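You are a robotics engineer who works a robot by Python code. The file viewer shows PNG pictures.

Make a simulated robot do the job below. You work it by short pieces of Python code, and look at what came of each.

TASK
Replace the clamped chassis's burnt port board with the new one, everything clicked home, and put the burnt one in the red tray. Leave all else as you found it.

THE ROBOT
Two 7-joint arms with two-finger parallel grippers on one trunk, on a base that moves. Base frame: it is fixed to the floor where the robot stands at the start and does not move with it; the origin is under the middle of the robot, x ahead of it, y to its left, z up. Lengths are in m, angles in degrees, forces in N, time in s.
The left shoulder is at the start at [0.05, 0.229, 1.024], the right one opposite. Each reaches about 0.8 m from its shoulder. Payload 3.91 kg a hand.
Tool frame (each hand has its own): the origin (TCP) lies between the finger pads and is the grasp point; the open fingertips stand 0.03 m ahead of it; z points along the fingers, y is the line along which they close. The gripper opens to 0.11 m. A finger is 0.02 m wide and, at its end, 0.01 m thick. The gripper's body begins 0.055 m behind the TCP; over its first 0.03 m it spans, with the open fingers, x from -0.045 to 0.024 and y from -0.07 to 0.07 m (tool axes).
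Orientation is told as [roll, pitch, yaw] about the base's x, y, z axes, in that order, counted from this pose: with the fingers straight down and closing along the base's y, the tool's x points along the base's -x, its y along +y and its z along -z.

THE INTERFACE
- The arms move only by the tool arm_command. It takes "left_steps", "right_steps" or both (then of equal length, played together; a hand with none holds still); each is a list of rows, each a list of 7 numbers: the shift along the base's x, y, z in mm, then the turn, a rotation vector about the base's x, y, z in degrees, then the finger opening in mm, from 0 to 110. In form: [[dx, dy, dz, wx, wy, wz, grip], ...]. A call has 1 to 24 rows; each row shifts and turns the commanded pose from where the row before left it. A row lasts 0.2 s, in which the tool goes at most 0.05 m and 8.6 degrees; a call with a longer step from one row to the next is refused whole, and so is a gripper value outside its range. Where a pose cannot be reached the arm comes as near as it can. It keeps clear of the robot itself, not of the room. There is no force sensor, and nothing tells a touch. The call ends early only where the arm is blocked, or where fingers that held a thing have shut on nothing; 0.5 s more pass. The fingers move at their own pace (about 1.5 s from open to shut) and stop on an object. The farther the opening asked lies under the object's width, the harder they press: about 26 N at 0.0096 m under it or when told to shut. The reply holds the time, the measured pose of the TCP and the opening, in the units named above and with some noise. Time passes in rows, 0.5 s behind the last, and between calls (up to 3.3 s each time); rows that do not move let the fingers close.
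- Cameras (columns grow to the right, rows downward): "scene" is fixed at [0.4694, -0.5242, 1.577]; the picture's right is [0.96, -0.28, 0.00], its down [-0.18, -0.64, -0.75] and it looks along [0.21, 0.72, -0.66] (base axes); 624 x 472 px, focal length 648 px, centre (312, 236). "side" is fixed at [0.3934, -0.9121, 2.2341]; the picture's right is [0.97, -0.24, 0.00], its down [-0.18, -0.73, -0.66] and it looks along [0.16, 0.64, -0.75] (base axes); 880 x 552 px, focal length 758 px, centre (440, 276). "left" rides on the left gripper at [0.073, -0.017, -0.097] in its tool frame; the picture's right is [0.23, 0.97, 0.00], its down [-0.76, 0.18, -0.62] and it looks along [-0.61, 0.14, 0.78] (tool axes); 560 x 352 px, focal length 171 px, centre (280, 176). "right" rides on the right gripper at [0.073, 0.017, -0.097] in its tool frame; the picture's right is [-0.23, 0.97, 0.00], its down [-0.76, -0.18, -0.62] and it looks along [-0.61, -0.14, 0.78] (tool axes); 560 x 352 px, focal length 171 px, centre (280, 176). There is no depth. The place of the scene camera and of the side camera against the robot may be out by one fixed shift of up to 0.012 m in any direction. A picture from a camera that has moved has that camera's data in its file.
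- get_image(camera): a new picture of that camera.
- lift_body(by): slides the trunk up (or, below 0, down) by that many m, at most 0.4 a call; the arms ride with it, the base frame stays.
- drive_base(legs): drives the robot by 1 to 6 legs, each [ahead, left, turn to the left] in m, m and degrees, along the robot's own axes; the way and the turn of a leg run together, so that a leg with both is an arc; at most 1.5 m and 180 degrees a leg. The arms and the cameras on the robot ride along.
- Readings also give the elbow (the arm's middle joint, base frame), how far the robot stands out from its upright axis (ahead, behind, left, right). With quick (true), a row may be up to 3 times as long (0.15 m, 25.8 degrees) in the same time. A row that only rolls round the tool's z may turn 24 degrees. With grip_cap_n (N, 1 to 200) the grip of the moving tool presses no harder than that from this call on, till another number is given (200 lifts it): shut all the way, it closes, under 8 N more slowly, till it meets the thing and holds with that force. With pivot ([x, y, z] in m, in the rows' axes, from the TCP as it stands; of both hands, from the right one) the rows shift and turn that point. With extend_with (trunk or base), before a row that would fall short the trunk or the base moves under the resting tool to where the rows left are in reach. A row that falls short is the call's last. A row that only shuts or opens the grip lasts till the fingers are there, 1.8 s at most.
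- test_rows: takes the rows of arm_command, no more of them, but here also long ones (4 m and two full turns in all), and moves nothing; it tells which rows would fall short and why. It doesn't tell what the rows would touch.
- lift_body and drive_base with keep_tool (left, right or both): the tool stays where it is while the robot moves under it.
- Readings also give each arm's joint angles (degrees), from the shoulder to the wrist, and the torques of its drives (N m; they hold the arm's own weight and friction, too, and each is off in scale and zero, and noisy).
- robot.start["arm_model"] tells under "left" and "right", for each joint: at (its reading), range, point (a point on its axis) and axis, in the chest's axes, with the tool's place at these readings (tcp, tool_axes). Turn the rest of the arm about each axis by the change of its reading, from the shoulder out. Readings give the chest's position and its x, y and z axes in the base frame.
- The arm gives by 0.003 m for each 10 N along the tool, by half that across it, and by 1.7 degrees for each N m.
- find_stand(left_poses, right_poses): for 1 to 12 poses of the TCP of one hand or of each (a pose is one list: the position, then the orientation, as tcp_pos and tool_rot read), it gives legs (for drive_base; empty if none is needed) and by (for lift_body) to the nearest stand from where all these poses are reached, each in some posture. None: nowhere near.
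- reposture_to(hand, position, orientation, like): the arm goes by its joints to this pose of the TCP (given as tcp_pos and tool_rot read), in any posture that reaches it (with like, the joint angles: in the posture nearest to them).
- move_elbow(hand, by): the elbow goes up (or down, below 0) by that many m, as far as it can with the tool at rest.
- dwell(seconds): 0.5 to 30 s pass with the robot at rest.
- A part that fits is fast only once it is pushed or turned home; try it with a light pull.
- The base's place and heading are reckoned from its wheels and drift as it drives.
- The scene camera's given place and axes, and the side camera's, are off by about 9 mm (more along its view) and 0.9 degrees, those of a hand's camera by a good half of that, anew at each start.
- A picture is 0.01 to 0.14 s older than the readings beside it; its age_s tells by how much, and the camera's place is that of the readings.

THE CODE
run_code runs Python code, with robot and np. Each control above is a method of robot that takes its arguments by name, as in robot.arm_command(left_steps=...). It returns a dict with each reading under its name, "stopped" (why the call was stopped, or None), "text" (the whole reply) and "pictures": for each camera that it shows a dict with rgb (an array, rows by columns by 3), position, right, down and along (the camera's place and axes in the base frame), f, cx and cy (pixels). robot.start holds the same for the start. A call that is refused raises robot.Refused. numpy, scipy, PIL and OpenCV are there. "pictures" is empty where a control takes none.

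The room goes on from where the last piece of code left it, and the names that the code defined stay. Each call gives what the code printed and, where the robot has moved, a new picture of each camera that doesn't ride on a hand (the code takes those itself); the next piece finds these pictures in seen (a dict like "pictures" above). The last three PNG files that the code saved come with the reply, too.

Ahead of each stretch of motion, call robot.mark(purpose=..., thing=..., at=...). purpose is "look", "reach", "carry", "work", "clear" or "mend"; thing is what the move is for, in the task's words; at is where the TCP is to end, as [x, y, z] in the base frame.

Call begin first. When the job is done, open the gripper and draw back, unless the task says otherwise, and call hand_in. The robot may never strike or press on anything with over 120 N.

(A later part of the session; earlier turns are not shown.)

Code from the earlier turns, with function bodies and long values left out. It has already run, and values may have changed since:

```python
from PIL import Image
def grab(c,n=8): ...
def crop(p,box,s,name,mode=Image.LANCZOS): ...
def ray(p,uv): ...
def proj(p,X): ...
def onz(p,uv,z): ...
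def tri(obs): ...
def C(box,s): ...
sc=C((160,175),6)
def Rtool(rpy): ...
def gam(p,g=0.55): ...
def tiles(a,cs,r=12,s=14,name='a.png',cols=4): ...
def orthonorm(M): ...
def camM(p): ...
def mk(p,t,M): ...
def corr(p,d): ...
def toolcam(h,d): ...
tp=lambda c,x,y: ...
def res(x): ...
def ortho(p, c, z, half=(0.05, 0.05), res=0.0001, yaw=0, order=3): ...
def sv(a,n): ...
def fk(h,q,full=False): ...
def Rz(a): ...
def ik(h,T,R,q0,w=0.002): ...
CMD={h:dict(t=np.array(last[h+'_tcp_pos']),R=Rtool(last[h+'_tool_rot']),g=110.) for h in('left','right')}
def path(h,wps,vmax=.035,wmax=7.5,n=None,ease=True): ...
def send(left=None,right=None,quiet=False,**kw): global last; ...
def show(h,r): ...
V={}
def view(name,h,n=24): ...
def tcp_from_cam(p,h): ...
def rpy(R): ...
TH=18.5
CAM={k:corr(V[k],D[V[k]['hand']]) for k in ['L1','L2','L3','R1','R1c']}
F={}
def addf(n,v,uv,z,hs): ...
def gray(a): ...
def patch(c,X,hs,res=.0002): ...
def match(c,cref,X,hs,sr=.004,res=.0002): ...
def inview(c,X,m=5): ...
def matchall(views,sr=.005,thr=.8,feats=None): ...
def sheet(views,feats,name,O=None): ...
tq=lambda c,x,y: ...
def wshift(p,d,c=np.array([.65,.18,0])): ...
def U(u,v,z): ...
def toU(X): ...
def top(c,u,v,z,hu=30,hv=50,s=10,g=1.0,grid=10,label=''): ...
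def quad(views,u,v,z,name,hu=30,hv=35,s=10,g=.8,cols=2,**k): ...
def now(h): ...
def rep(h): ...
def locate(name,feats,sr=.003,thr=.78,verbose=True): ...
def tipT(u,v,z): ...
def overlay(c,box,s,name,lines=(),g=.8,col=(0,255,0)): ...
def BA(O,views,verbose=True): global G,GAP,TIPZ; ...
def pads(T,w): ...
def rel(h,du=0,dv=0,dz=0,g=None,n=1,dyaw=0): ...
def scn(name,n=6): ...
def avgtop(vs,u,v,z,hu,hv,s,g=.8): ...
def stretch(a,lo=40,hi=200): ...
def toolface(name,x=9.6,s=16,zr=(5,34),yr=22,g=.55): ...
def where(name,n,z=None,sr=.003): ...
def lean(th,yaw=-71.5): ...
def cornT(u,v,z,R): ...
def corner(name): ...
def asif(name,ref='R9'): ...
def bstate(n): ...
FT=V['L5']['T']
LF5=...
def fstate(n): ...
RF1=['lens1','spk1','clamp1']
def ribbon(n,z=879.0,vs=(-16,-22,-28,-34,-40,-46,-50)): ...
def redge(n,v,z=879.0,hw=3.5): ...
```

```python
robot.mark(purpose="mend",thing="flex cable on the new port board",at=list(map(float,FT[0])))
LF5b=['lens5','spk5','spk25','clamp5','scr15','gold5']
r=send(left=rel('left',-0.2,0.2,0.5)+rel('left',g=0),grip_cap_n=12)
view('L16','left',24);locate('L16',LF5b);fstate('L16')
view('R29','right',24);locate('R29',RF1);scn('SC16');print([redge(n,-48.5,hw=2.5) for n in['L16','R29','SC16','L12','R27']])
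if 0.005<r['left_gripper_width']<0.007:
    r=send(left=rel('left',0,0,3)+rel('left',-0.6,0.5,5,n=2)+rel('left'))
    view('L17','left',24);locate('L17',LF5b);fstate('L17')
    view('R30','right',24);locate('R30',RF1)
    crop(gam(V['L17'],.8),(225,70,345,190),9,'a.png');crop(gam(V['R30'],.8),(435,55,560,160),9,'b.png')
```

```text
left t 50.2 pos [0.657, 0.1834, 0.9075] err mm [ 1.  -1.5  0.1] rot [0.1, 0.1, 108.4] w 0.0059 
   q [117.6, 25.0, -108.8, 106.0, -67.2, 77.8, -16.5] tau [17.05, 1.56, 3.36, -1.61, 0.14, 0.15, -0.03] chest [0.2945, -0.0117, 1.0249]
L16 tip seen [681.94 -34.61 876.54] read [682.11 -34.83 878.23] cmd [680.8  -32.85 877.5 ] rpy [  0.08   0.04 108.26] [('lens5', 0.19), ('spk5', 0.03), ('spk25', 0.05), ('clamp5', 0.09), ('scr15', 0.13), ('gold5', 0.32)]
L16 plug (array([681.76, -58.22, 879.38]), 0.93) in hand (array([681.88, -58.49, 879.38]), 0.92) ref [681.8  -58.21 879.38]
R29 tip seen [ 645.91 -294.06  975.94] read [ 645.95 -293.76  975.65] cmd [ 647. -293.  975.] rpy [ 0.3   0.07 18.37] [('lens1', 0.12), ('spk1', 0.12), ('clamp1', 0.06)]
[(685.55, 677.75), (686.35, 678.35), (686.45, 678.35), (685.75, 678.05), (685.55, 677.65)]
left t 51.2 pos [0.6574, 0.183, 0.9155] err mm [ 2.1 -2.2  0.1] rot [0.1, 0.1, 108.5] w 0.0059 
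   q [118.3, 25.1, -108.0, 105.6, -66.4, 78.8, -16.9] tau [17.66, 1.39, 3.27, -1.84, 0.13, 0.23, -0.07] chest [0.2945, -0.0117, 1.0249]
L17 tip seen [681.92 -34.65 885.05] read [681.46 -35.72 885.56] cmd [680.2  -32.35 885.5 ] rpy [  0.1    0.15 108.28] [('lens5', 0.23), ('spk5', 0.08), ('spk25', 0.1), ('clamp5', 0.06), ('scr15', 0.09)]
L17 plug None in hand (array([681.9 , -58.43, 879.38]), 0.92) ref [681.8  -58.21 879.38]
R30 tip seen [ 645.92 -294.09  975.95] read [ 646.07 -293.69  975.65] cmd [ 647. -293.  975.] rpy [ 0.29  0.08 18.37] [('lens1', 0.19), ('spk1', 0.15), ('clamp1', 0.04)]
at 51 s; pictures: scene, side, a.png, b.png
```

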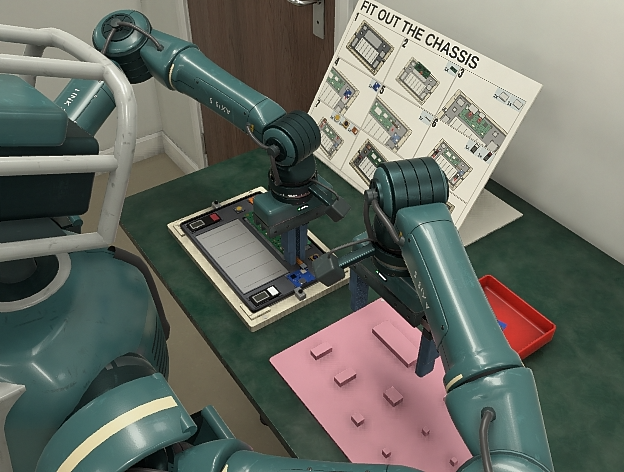

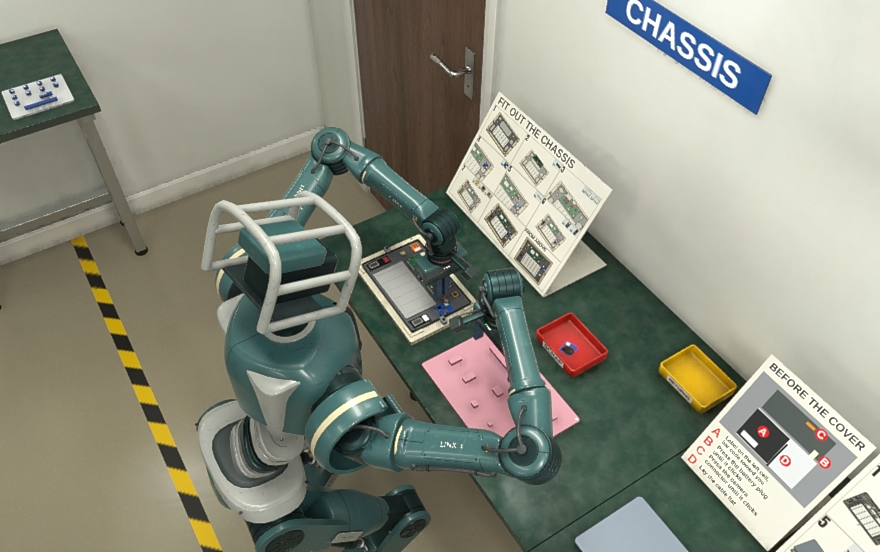

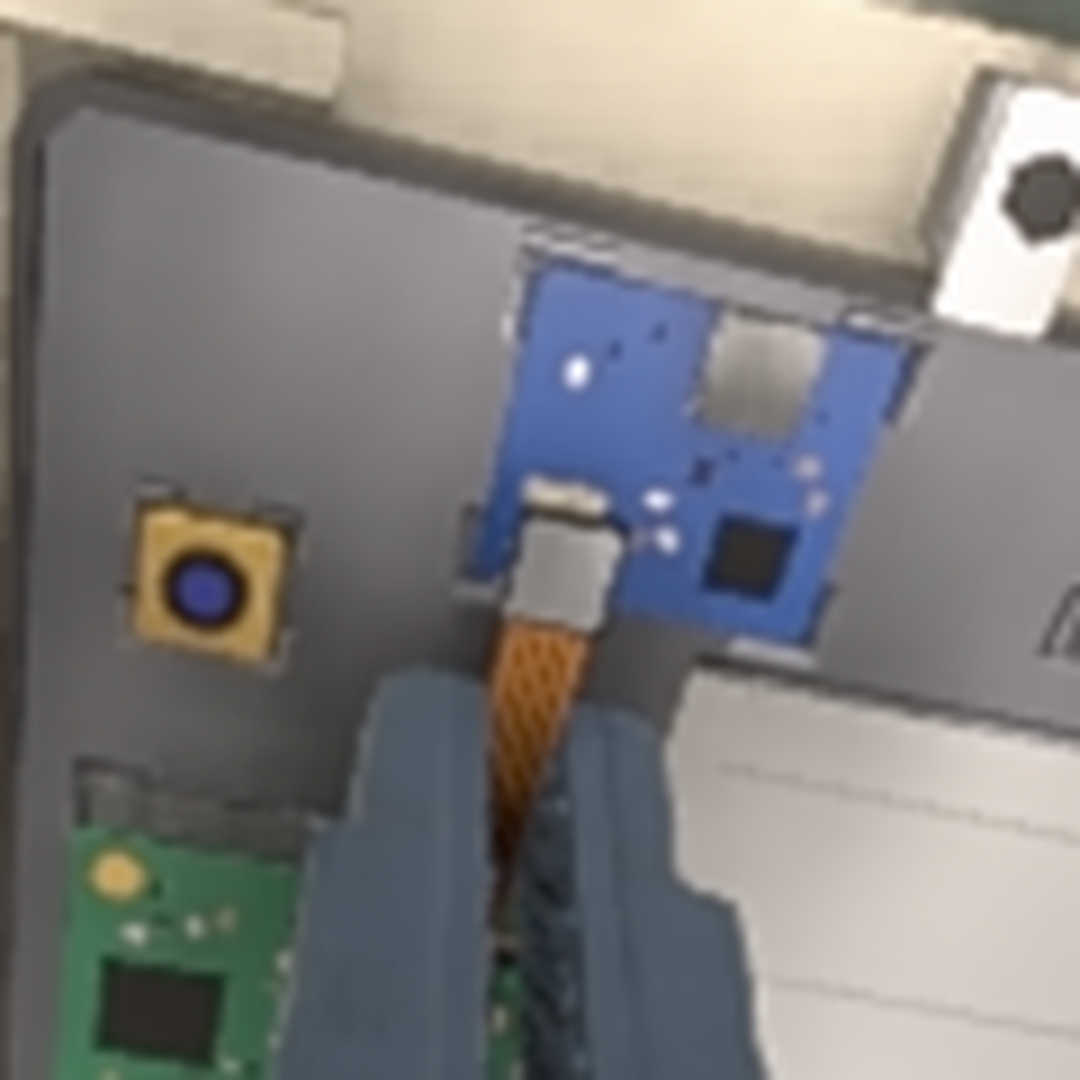

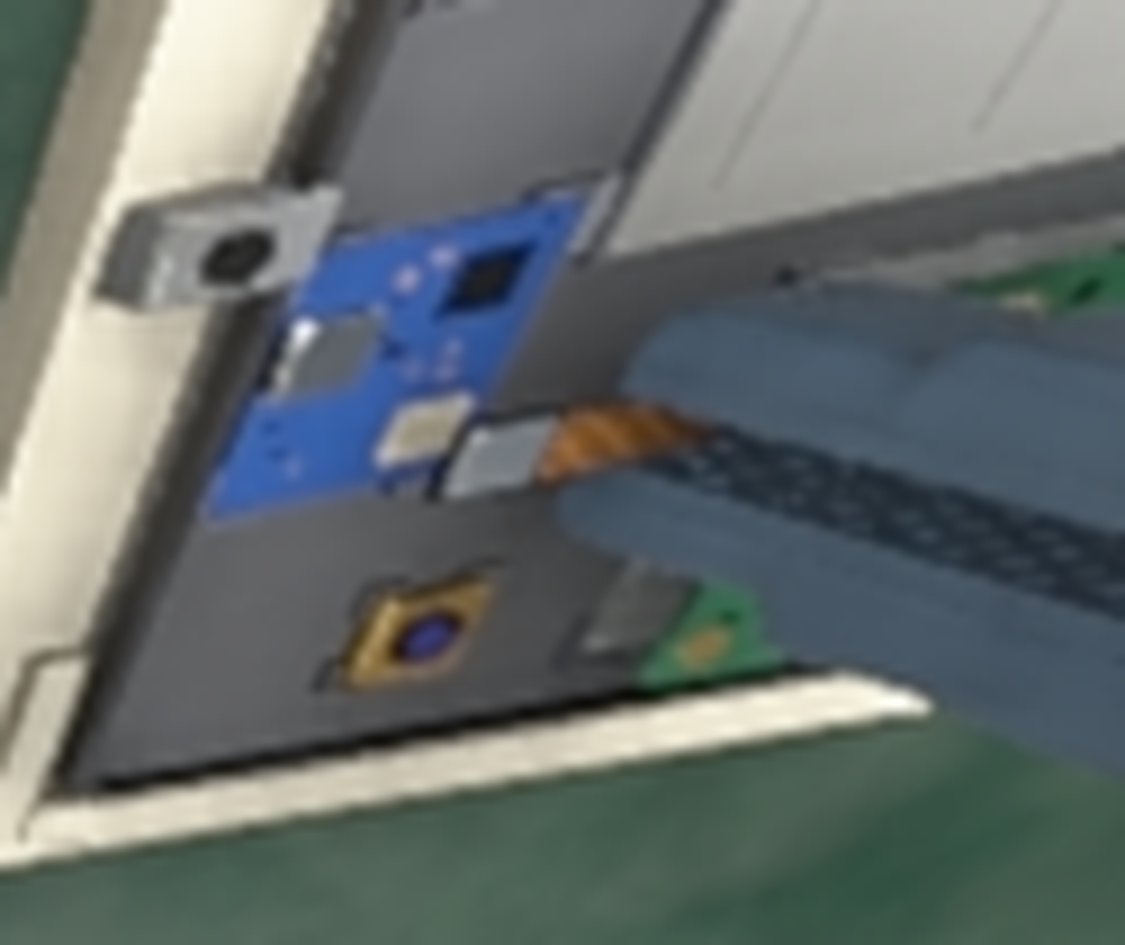

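```python
view('L17b','left',30);LF6=['lens5','spk5','spk25','clamp5','scr15'];locate('L17b',LF6)
a=asif('L17b','L5');print('in hand',[(n,where(a,n),np.round(toU(F[n][0]),2)) for n in['gold5','chip5','plugB5']])
for k in['L12','L14','L16']:
    a=asif(k,'L5');print(k,[(n,where(a,n)) for n in['gold5','chip5','plugB5']])
scn('SC17');view('R30b','right',24);locate('R30b',RF1)
im=Image.new('RGB',(1400,1050));im.paste(crop(gam(V['L17b'],.7),(215,70,315,220),7,None),(0,0));im.paste(crop(gam(V['L5'],.7),(215,70,315,220),7,None),(700,0));im.save('a.png')
crop(CAM['SC17'],(200,170,340,310),8,'b.png')
crop(grab('side',4),(380,225,490,335),10,'c.png')
```

```text
L17b tip seen [681.92 -34.65 885.05] read [681.46 -35.72 885.56] cmd [680.2  -32.35 885.5 ] rpy [  0.1    0.15 108.28] [('lens5', 0.22), ('spk5', 0.08), ('spk25', 0.1), ('clamp5', 0.06), ('scr15', 0.09)]
in hand [('gold5', (array([719.09, -15.  , 876.74]), 0.99), array([719.19, -14.5 , 876.74])), ('chip5', (array([712.57,   3.51, 876.92]), 0.98), array([712.68,   3.89, 876.92])), ('plugB5', (array([681.91, -58.43, 879.38]), 0.92), array([681.8 , -58.21, 879.38]))]
L12 [('gold5', (array([719.18, -14.48, 876.74]), 1.0)), ('chip5', (array([712.61,   4.02, 876.92]), 0.99)), ('plugB5', (array([681.89, -58.19, 879.38]), 0.96))]
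L14 [('gold5', (array([719.12, -14.4 , 876.74]), 0.99)), ('chip5', (array([712.61,   4.05, 876.92]), 0.99)), ('plugB5', (array([681.9 , -58.21, 879.38]), 0.96))]
L16 [('gold5', (array([719.15, -14.76, 876.74]), 0.99)), ('chip5', (array([712.56,   3.8 , 876.92]), 0.99)), ('plugB5', (array([681.88, -58.49, 879.38]), 0.92))]
R30b tip seen [ 645.92 -294.09  975.94] read [ 646.07 -293.69  975.65] cmd [ 647. -293.  975.] rpy [ 0.29  0.08 18.37] [('lens1', 0.19), ('spk1', 0.15), ('clamp1', 0.04)]
at 51 s; pictures: a.png, b.png, c.png
```

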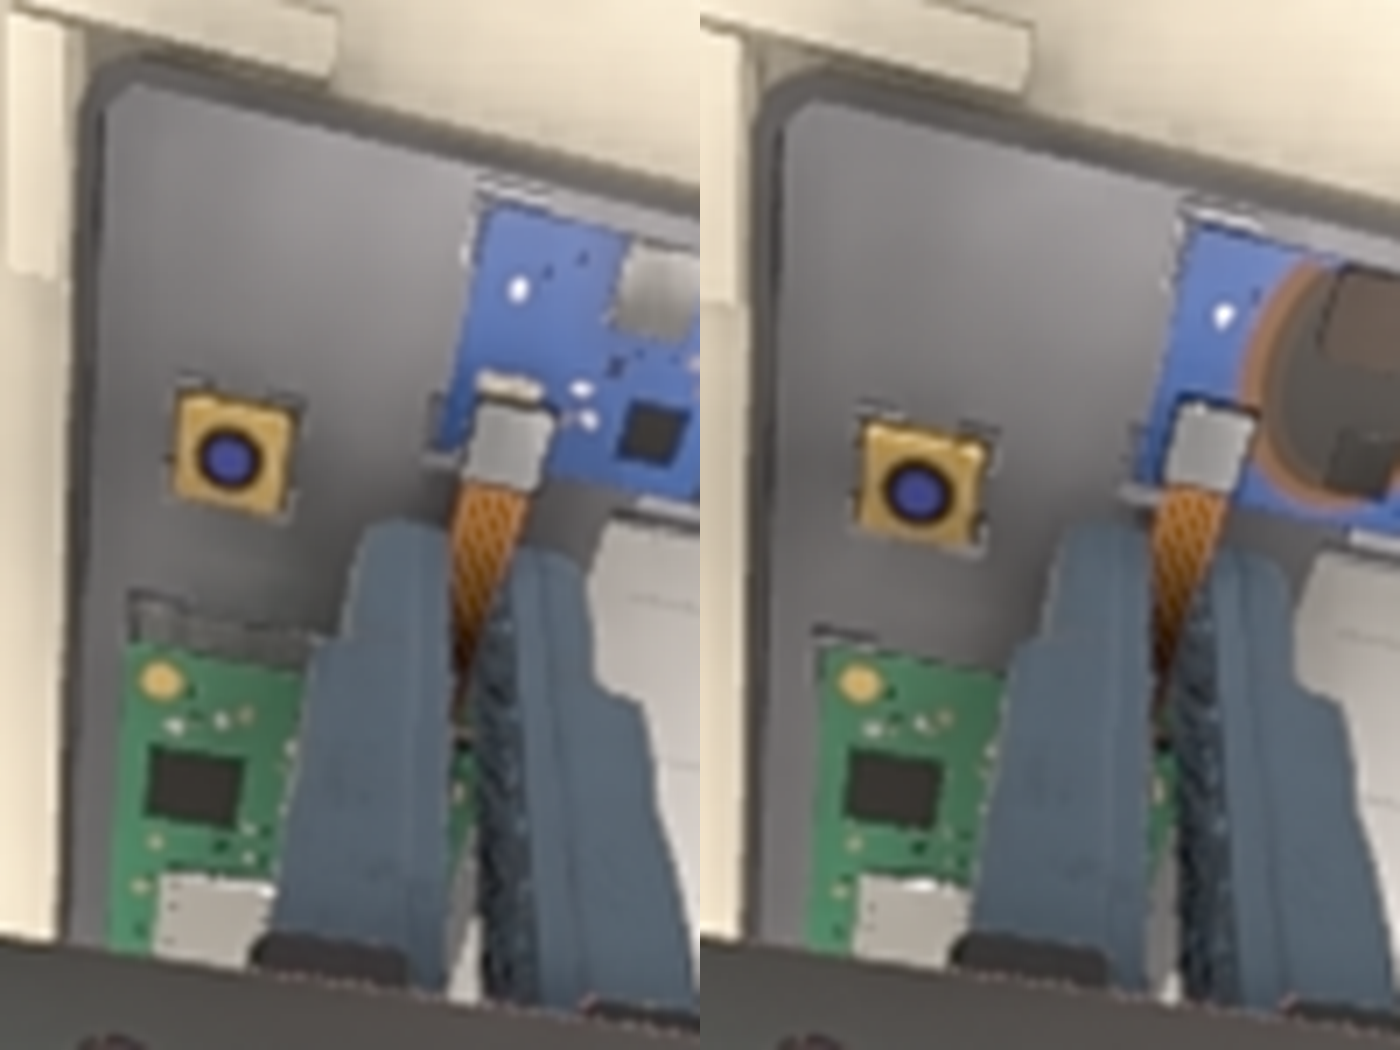

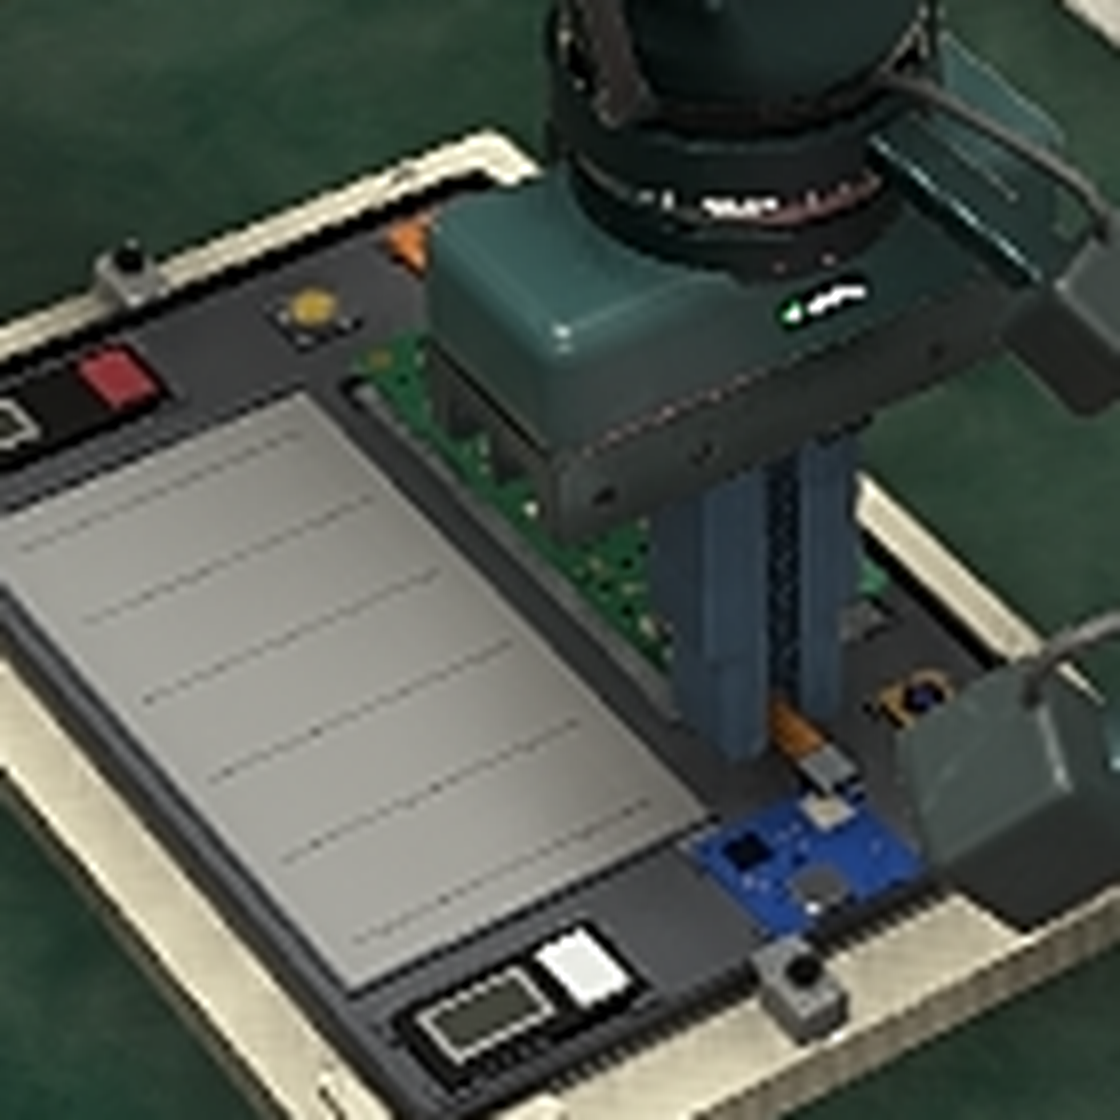

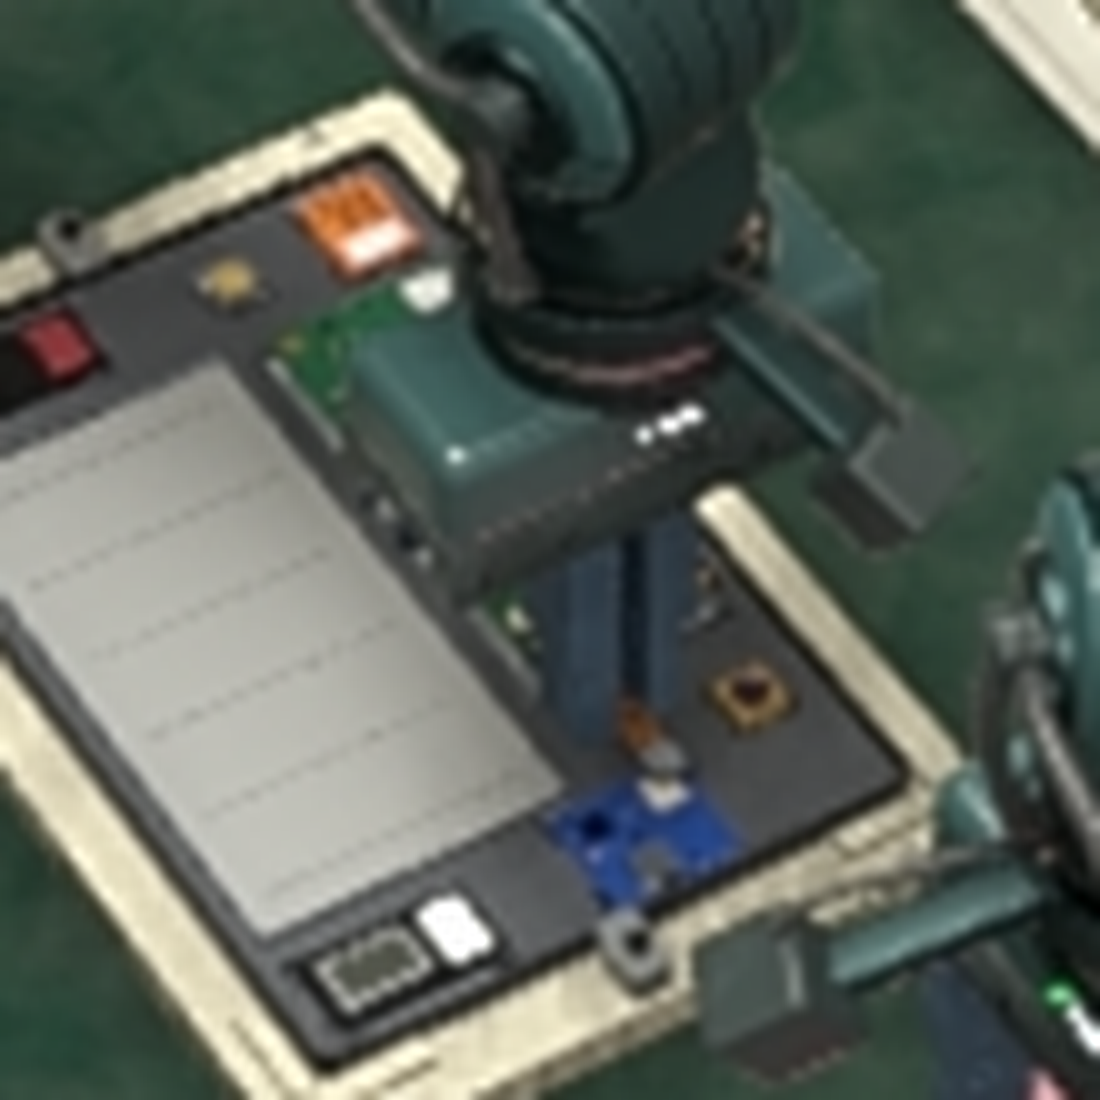

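```python
CAM['SI17']=dict(CAM['SI'],**{k:v for k,v in grab('side',4).items() if k in('f32','rgb')})
F['gold2']=[onz(CAM['SC'],sc(527,264),.8767),.005,'SC']
def far(n,h):
    X,hs,ref=F['gold2'];c=dict(CAM[n]);c['position']=c['position']-[0,0,h*1e-3];uv,s=match(c,CAM[ref],X,hs,.003)
    print(n,'far end offset at height',h,None if uv is None else np.round(toU(onz(c,uv,X[2])-X),2),round(s,2))
far('SC17',9.6);far('SC16',1.1);far('SC15',1.1);far('SC11',0)
robot.mark(purpose="mend",thing="chassis's main board with the flex cable",at=list(map(float,FT[0])))
r=send(left=rel('left',0.3,0.2,-6.0,n=4)+rel('left'))
view('L18','left',30);locate('L18',LF6)
def mstate(n):
    print(n,'world',[(k,np.round(where(n,k)[0]-toU(F[k][0]),2)[:2]) for k in['gold5','chip5','plugB5'] if where(n,k)],'\n  in hand',[(k,np.round(where(asif(n,'L5'),k)[0]-toU(F[k][0]),2)[:2]) for k in['gold5','chip5','plugB5'] if where(asif(n,'L5'),k)])
mstate('L18');scn('SC18');far('SC18',toU(V['L18']['T'][0]-FT[0])[2])
```

```text
SC17 far end offset at height 9.6 [-0.07 -0.61  0.  ] 0.77
SC16 far end offset at height 1.1 [-0.05 -0.56  0.  ] 0.79
SC15 far end offset at height 1.1 [-0.37 -0.64  0.  ] 0.84
SC11 far end offset at height 0 [ 0.01 -0.15  0.  ] 0.96
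left t 52.3 pos [0.6573, 0.183, 0.908] err mm [ 1.8 -2.4 -1.4] rot [0.1, 0.0, 108.5] w 0.0059 
   q [117.7, 25.2, -108.4, 105.9, -67.1, 78.2, -16.7] tau [16.5, 0.76, 3.09, -1.88, 0.02, 0.16, -0.07] chest [0.2945, -0.0117, 1.0249]
L18 tip seen [681.9  -34.05 879.42] read [682.7  -34.91 879.47] cmd [680.5  -32.15 879.5 ] rpy [  0.1    0.07 108.32] [('lens5', 0.25), ('spk5', 0.05), ('spk25', 0.1), ('clamp5', 0.12), ('scr15', 0.13)]
L18 world [('gold5', array([0.49, 2.8 ])), ('plugB5', array([-0.54,  1.72]))] 
  in hand [('gold5', array([-0.07, -0.53])), ('chip5', array([-0.1 , -0.46])), ('plugB5', array([ 0.06, -0.31]))]
SC18 far end offset at height 4.034521113781886 [-0.18 -0.06  0.  ] 0.79
at 52 s; pictures: scene, side
```

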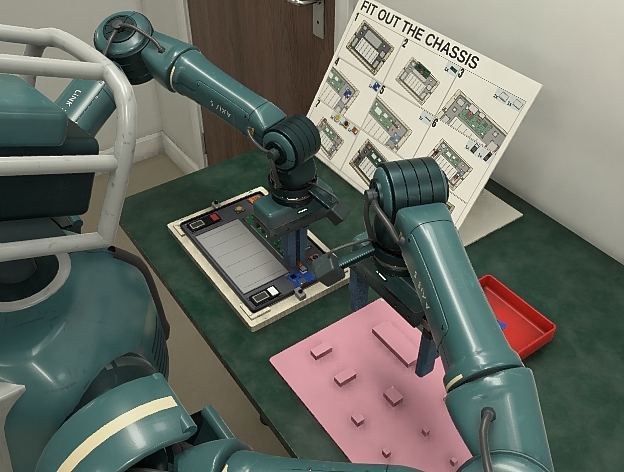

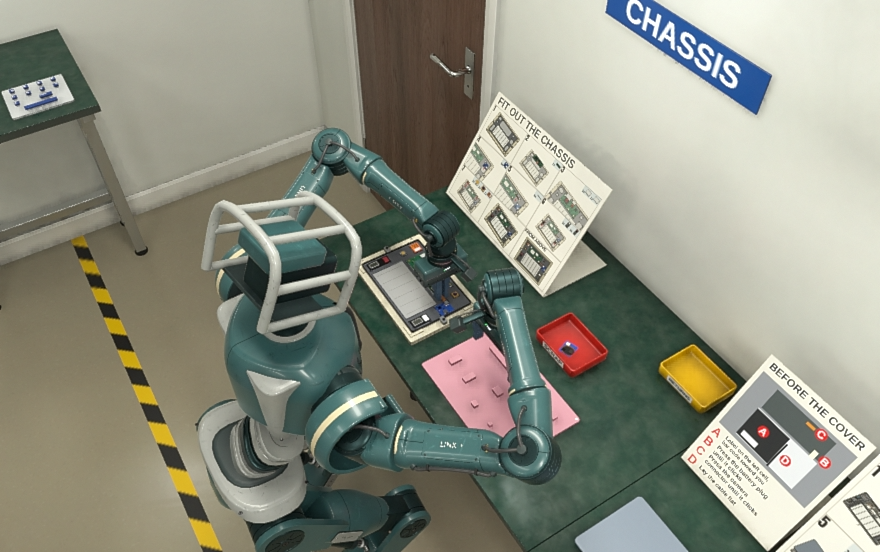

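```python
r=send(left=rel('left',0.1,-0.15,-3.3,n=3)+rel('left'))
view('L19','left',30);locate('L19',LF6);mstate('L19');scn('SC19');far('SC19',0)
```

```text
left t 53.2 pos [0.6583, 0.1831, 0.9051] err mm [ 2.6 -2.2 -1. ] rot [0.0, -0.1, 108.2] w 0.0059 
   q [117.4, 25.1, -108.7, 106.0, -67.5, 77.9, -16.5] tau [16.78, 0.54, 2.93, -1.53, 0.14, 0.18, 0.02] chest [0.2945, -0.0117, 1.0249]
L19 tip seen [682.25 -34.1  875.89] read [681.92 -34.06 876.47] cmd [680.6 -32.3 876.2] rpy [  0.04  -0.01 108.28] [('lens5', 0.12), ('spk5', 0.05), ('spk25', 0.09), ('clamp5', 0.03), ('scr15', 0.06)]
L19 world [('gold5', array([0.48, 0.58])), ('chip5', array([0.37, 0.87])), ('plugB5', array([0.35, 0.22]))] 
  in hand [('gold5', array([ 0.03, -0.06])), ('chip5', array([-0.08,  0.13])), ('plugB5', array([ 0.06, -0.28]))]
SC19 far end offset at height 0 [1.56 2.13 0.  ] 0.75
at 53 s; pictures: scene, side
```

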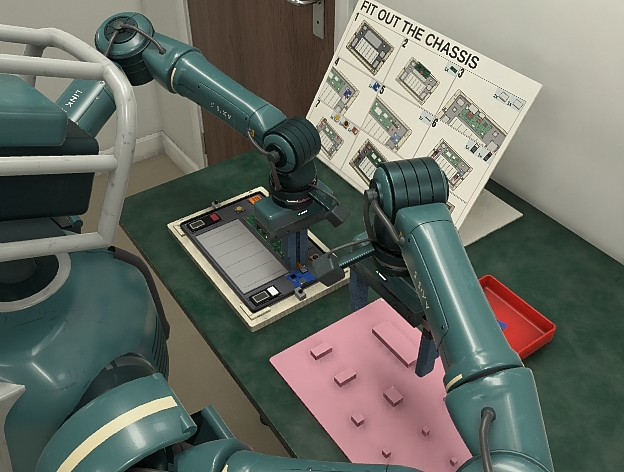

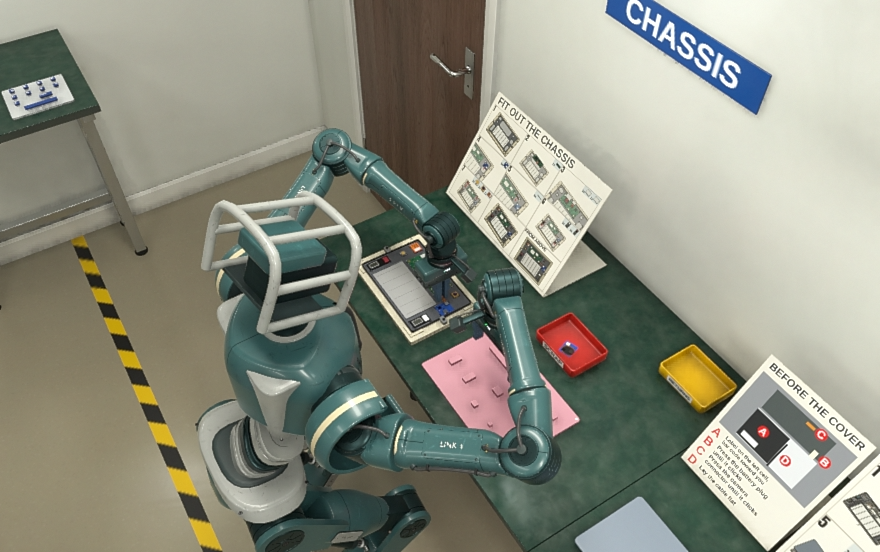

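```python
r=send(left=rel('left',-0.4,0,0.4)+rel('left')+rel('left',g=14))
view('L20','left',30);locate('L20',LF6);mstate('L20');scn('SC20');far('SC20',0)
sv(np.vstack([top(CAM['SC'],698,42,876.7,35,72,9,.8),top(CAM['L1'],698,42,876.7,35,72,9,1.5)]),'a.png')
```

```text
left t 54.1 pos [0.657, 0.1848, 0.9061] err mm [ 1.7 -0.4 -0.4] rot [0.0, -0.1, 108.2] w 0.0142 
   q [117.5, 25.2, -108.7, 106.3, -67.5, 77.9, -16.4] tau [17.04, 1.01, 3.0, -1.51, 0.09, 0.16, -0.07] chest [0.2945, -0.0117, 1.0248]
L20 tip seen [681.4  -33.42 875.83] read [681.04 -32.11 876.52] cmd [680.2 -32.3 876.6] rpy [  0.07  -0.12 108.24] [('lens5', 0.15), ('spk5', 0.13), ('spk25', 0.16), ('clamp5', 0.06), ('scr15', 0.17)]
L20 world [('gold5', array([0.36, 0.85])), ('chip5', array([0.44, 1.19])), ('plugB5', array([0.13, 0.59]))] 
  in hand [('gold5', array([ 0.75, -0.4 ])), ('chip5', array([ 0.81, -0.18])), ('plugB5', array([ 0.69, -0.53]))]
SC20 far end offset at height 0 [1.88 1.95 0.  ] 0.69
at 54 s; pictures: scene, side, a.png
```

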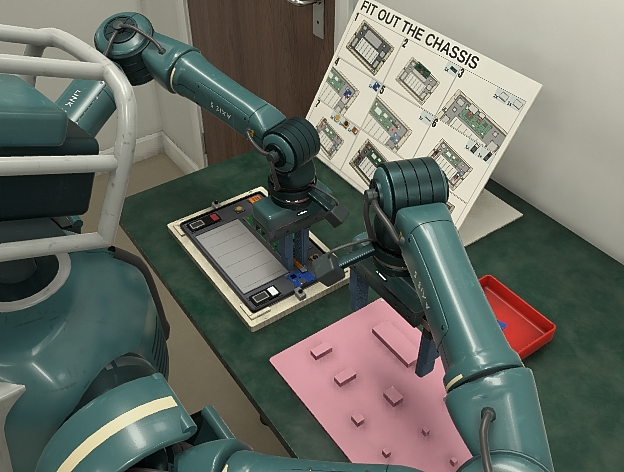

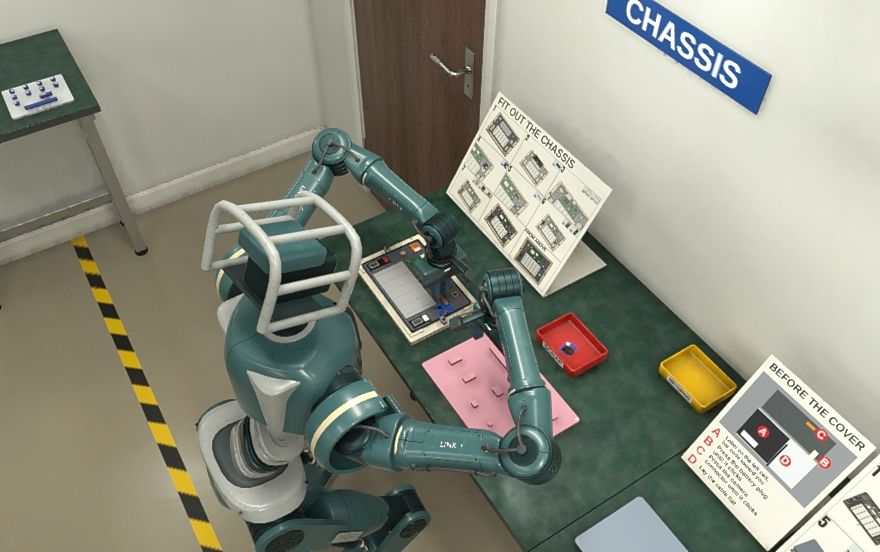

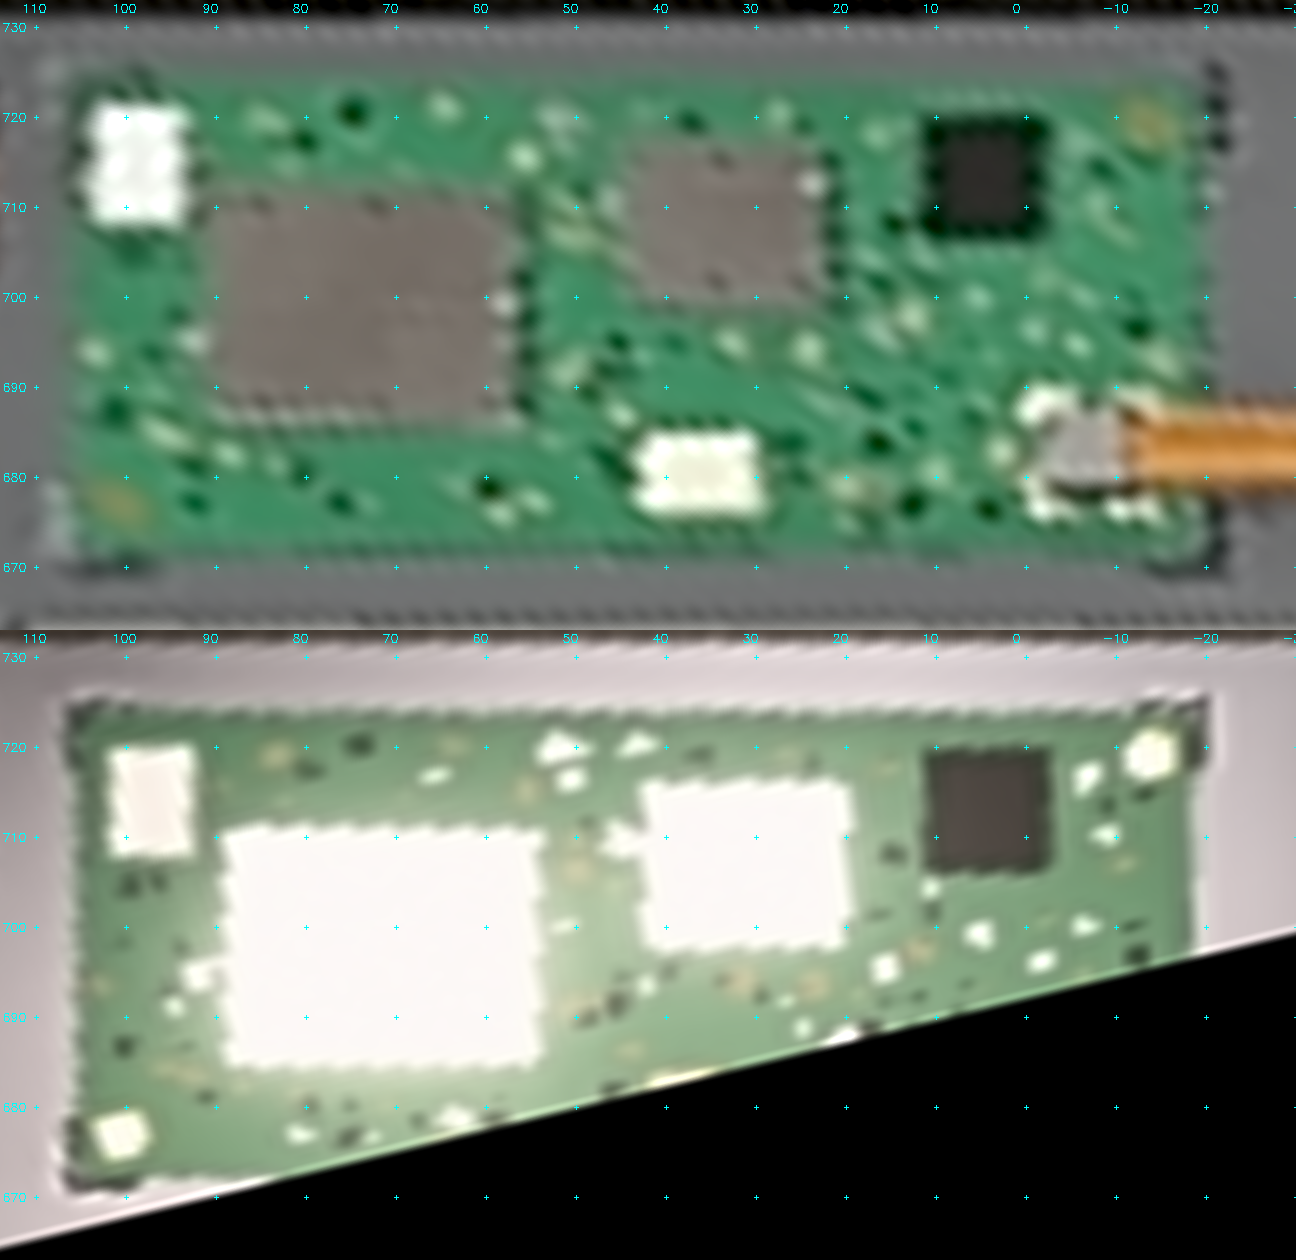

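```python
lr=path('left',[(tipT(680.5,-32,887),None,14)],n=2)
c0=dict(CMD['left']);CMD['left']['t']=tipT(680.5,-32,887)
lr+=path('left',[(tipT(685,-12,892),None,0),(tipT(697,42,891),None,0),(tipT(699,49.5,886),None,0)],n=5)
CMD['left']=c0
robot.mark(purpose="mend",thing="chassis's main board",at=list(map(float,tipT(700,48,879.2))))
r=send(left=lr)
LF7=['lens5','spk5','spk25']
F['bat3L']=[F['bat3'][0].copy(),.007,'L2']
view('L21','left',30);locate('L21',['lens5','bat3','bat4','red','spk3','yellow'])
scn('SC21');far('SC21',0);view('R31','right',24);locate('R31',RF1)
crop(gam(V['L21'],.8),(190,0,430,230),5,'a.png')
sv(np.vstack([top(CAM[n],698,30,876.7,32,85,8,.8,label=n) for n in['SC','SC21','L21']]),'b.png')
```

```text
left t 56.0 pos [0.6481, 0.2667, 0.915] err mm [ 0.9 -2.  -0.9] rot [0.0, 0.0, 108.2] w 0.0001 
   q [119.1, 38.0, -111.0, 107.7, -68.9, 81.5, -27.1] tau [17.08, 0.1, 3.24, -1.5, 0.03, 0.2, 0.01] chest [0.2946, -0.0118, 1.0246]
L21 tip seen [699.37  48.13 884.7 ] read [699.52  48.48 884.04] cmd [699.   49.5 886. ] rpy [  0.07  -0.   108.18] [('lens5', 0.09), ('bat4', 0.49)]
SC21 far end offset at height 0 [1.96 1.57 0.  ] 0.65
R31 tip seen [ 645.92 -294.08  975.97] read [ 646.02 -293.86  975.65] cmd [ 647. -293.  975.] rpy [ 0.32  0.07 18.37] [('lens1', 0.04), ('spk1', 0.13), ('clamp1', 0.14)]
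at 56 s; pictures: scene, side, a.png, b.png
```

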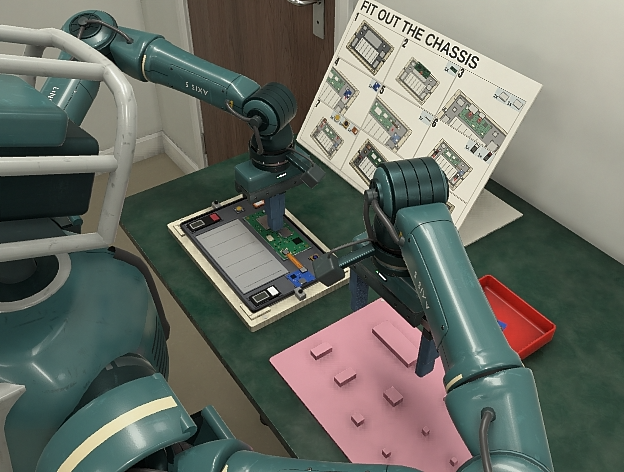

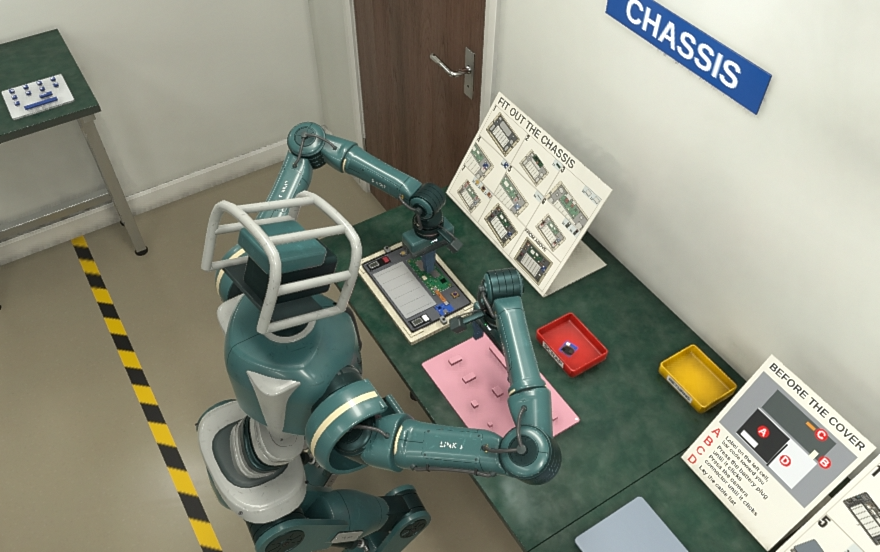

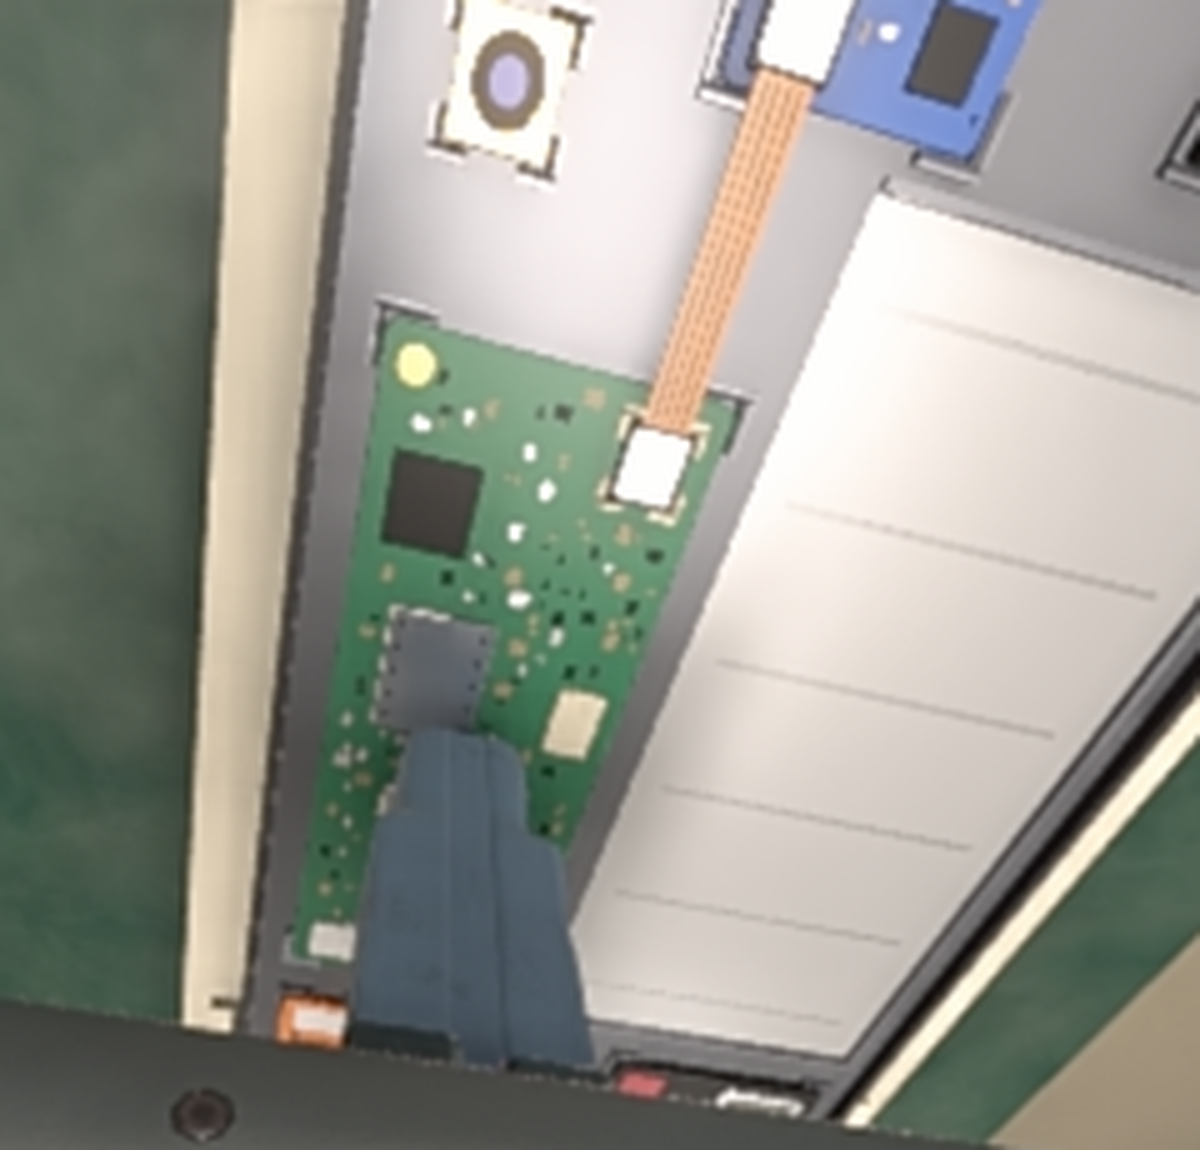

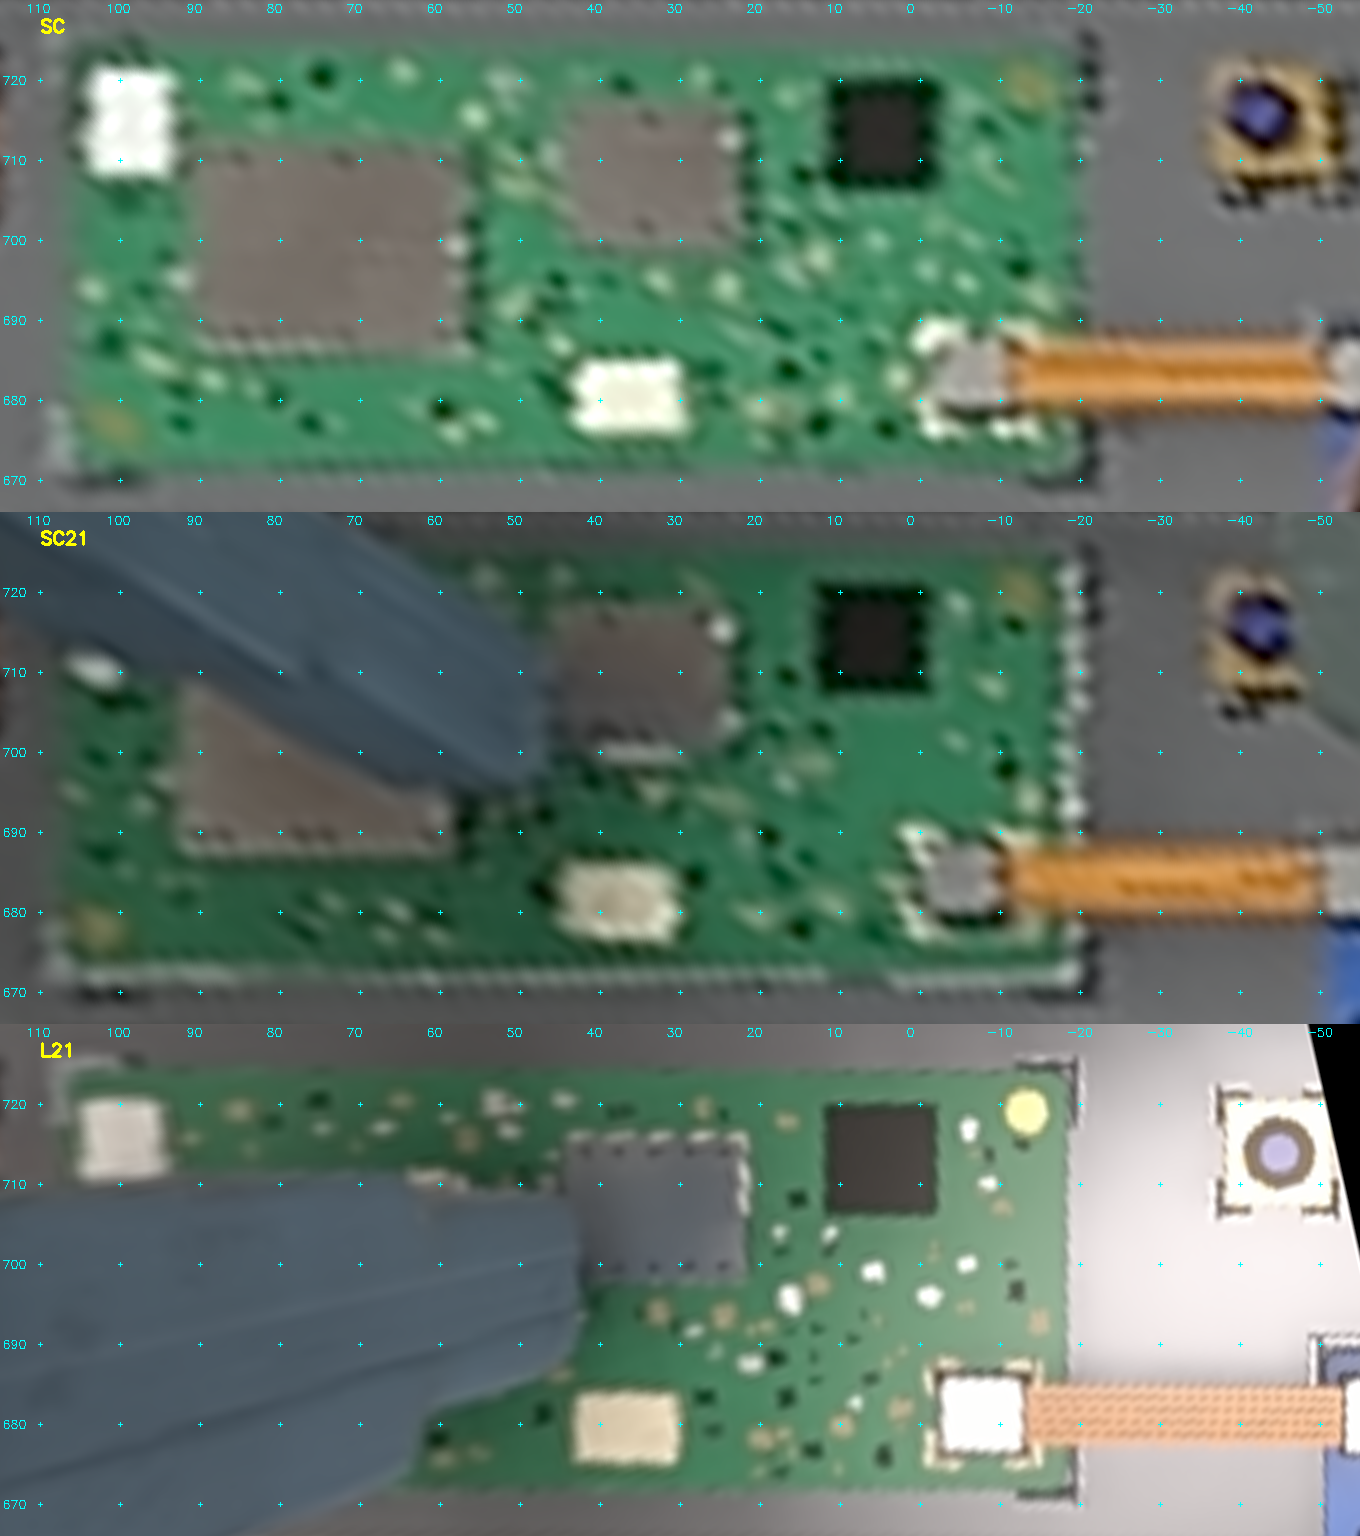

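```python
for n in['chip','white1','plugA','plugB','shield','white2']:F[n+'S']=[F[n][0].copy(),F[n][1],'SC']
def sstate(n,fs=('chipS','white1S','plugAS','gold2')):
    o=[]
    for k in fs:
        w=where(n,k);o.append((k,None if w is None else (np.round(w[0]-toU(F[k][0]),2)[:2].tolist(),w[1])))
    print(n,o)
sstate('SC21')
robot.mark(purpose="work",thing="chassis's main board",at=list(map(float,tipT(700,48,879.2))))
r=send(left=rel('left',0.4,0,-4.5,n=2)+rel('left',0,0,-6.5,n=5)+rel('left',n=2))
F['cam21']=[F['cam'][0].copy(),.008,'L21'];F['bat1_21']=[U(664,-46,875.8),.005,'L21'];F['bat4_21']=[U(665,111.4,875.8),.008,'L21'];F['red21']=[U(711,124,879),.008,'L21']
LF21=['cam21','bat1_21','red21']
view('L22','left',24);locate('L22',LF21);scn('SC22');sstate('SC22')
sv(np.vstack([top(CAM[n],698,30,876.7,32,85,8,.8,label=n) for n in['SC','SC22','L22']]),'b.png')
```

```text
SC21 [('chipS', ([1.05, 1.37], 0.97)), ('white1S', ([0.86, 0.76], 0.93)), ('plugAS', ([0.82, 1.61], 0.82)), ('gold2', ([1.97, 1.57], 0.65))]
left t 58.0 pos [0.6496, 0.2677, 0.9092] err mm [ 2.  -1.2  4.3] rot [-0.2, -0.1, 108.3] w 0.0001 
   q [118.4, 38.0, -111.2, 107.7, -69.8, 80.9, -27.0] tau [10.87, -0.59, 0.97, -0.33, -0.04, -0.28, 0.02] chest [0.2938, -0.012, 1.0246]
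L22 tip seen [700.71  48.25 880.33] read [699.96  48.56 879.86] cmd [699.4  49.5 875. ] rpy [ -0.22  -0.09 108.31] [('cam21', 0.43), ('bat1_21', 0.33), ('red21', 1.11)]
SC22 [('chipS', ([0.14, 0.13], 0.99)), ('white1S', ([0.07, -0.53], 0.98)), ('plugAS', ([0.19, 0.02], 0.97)), ('gold2', ([-0.04, 0.08], 0.83))]
at 58 s; pictures: scene, side, b.png
```

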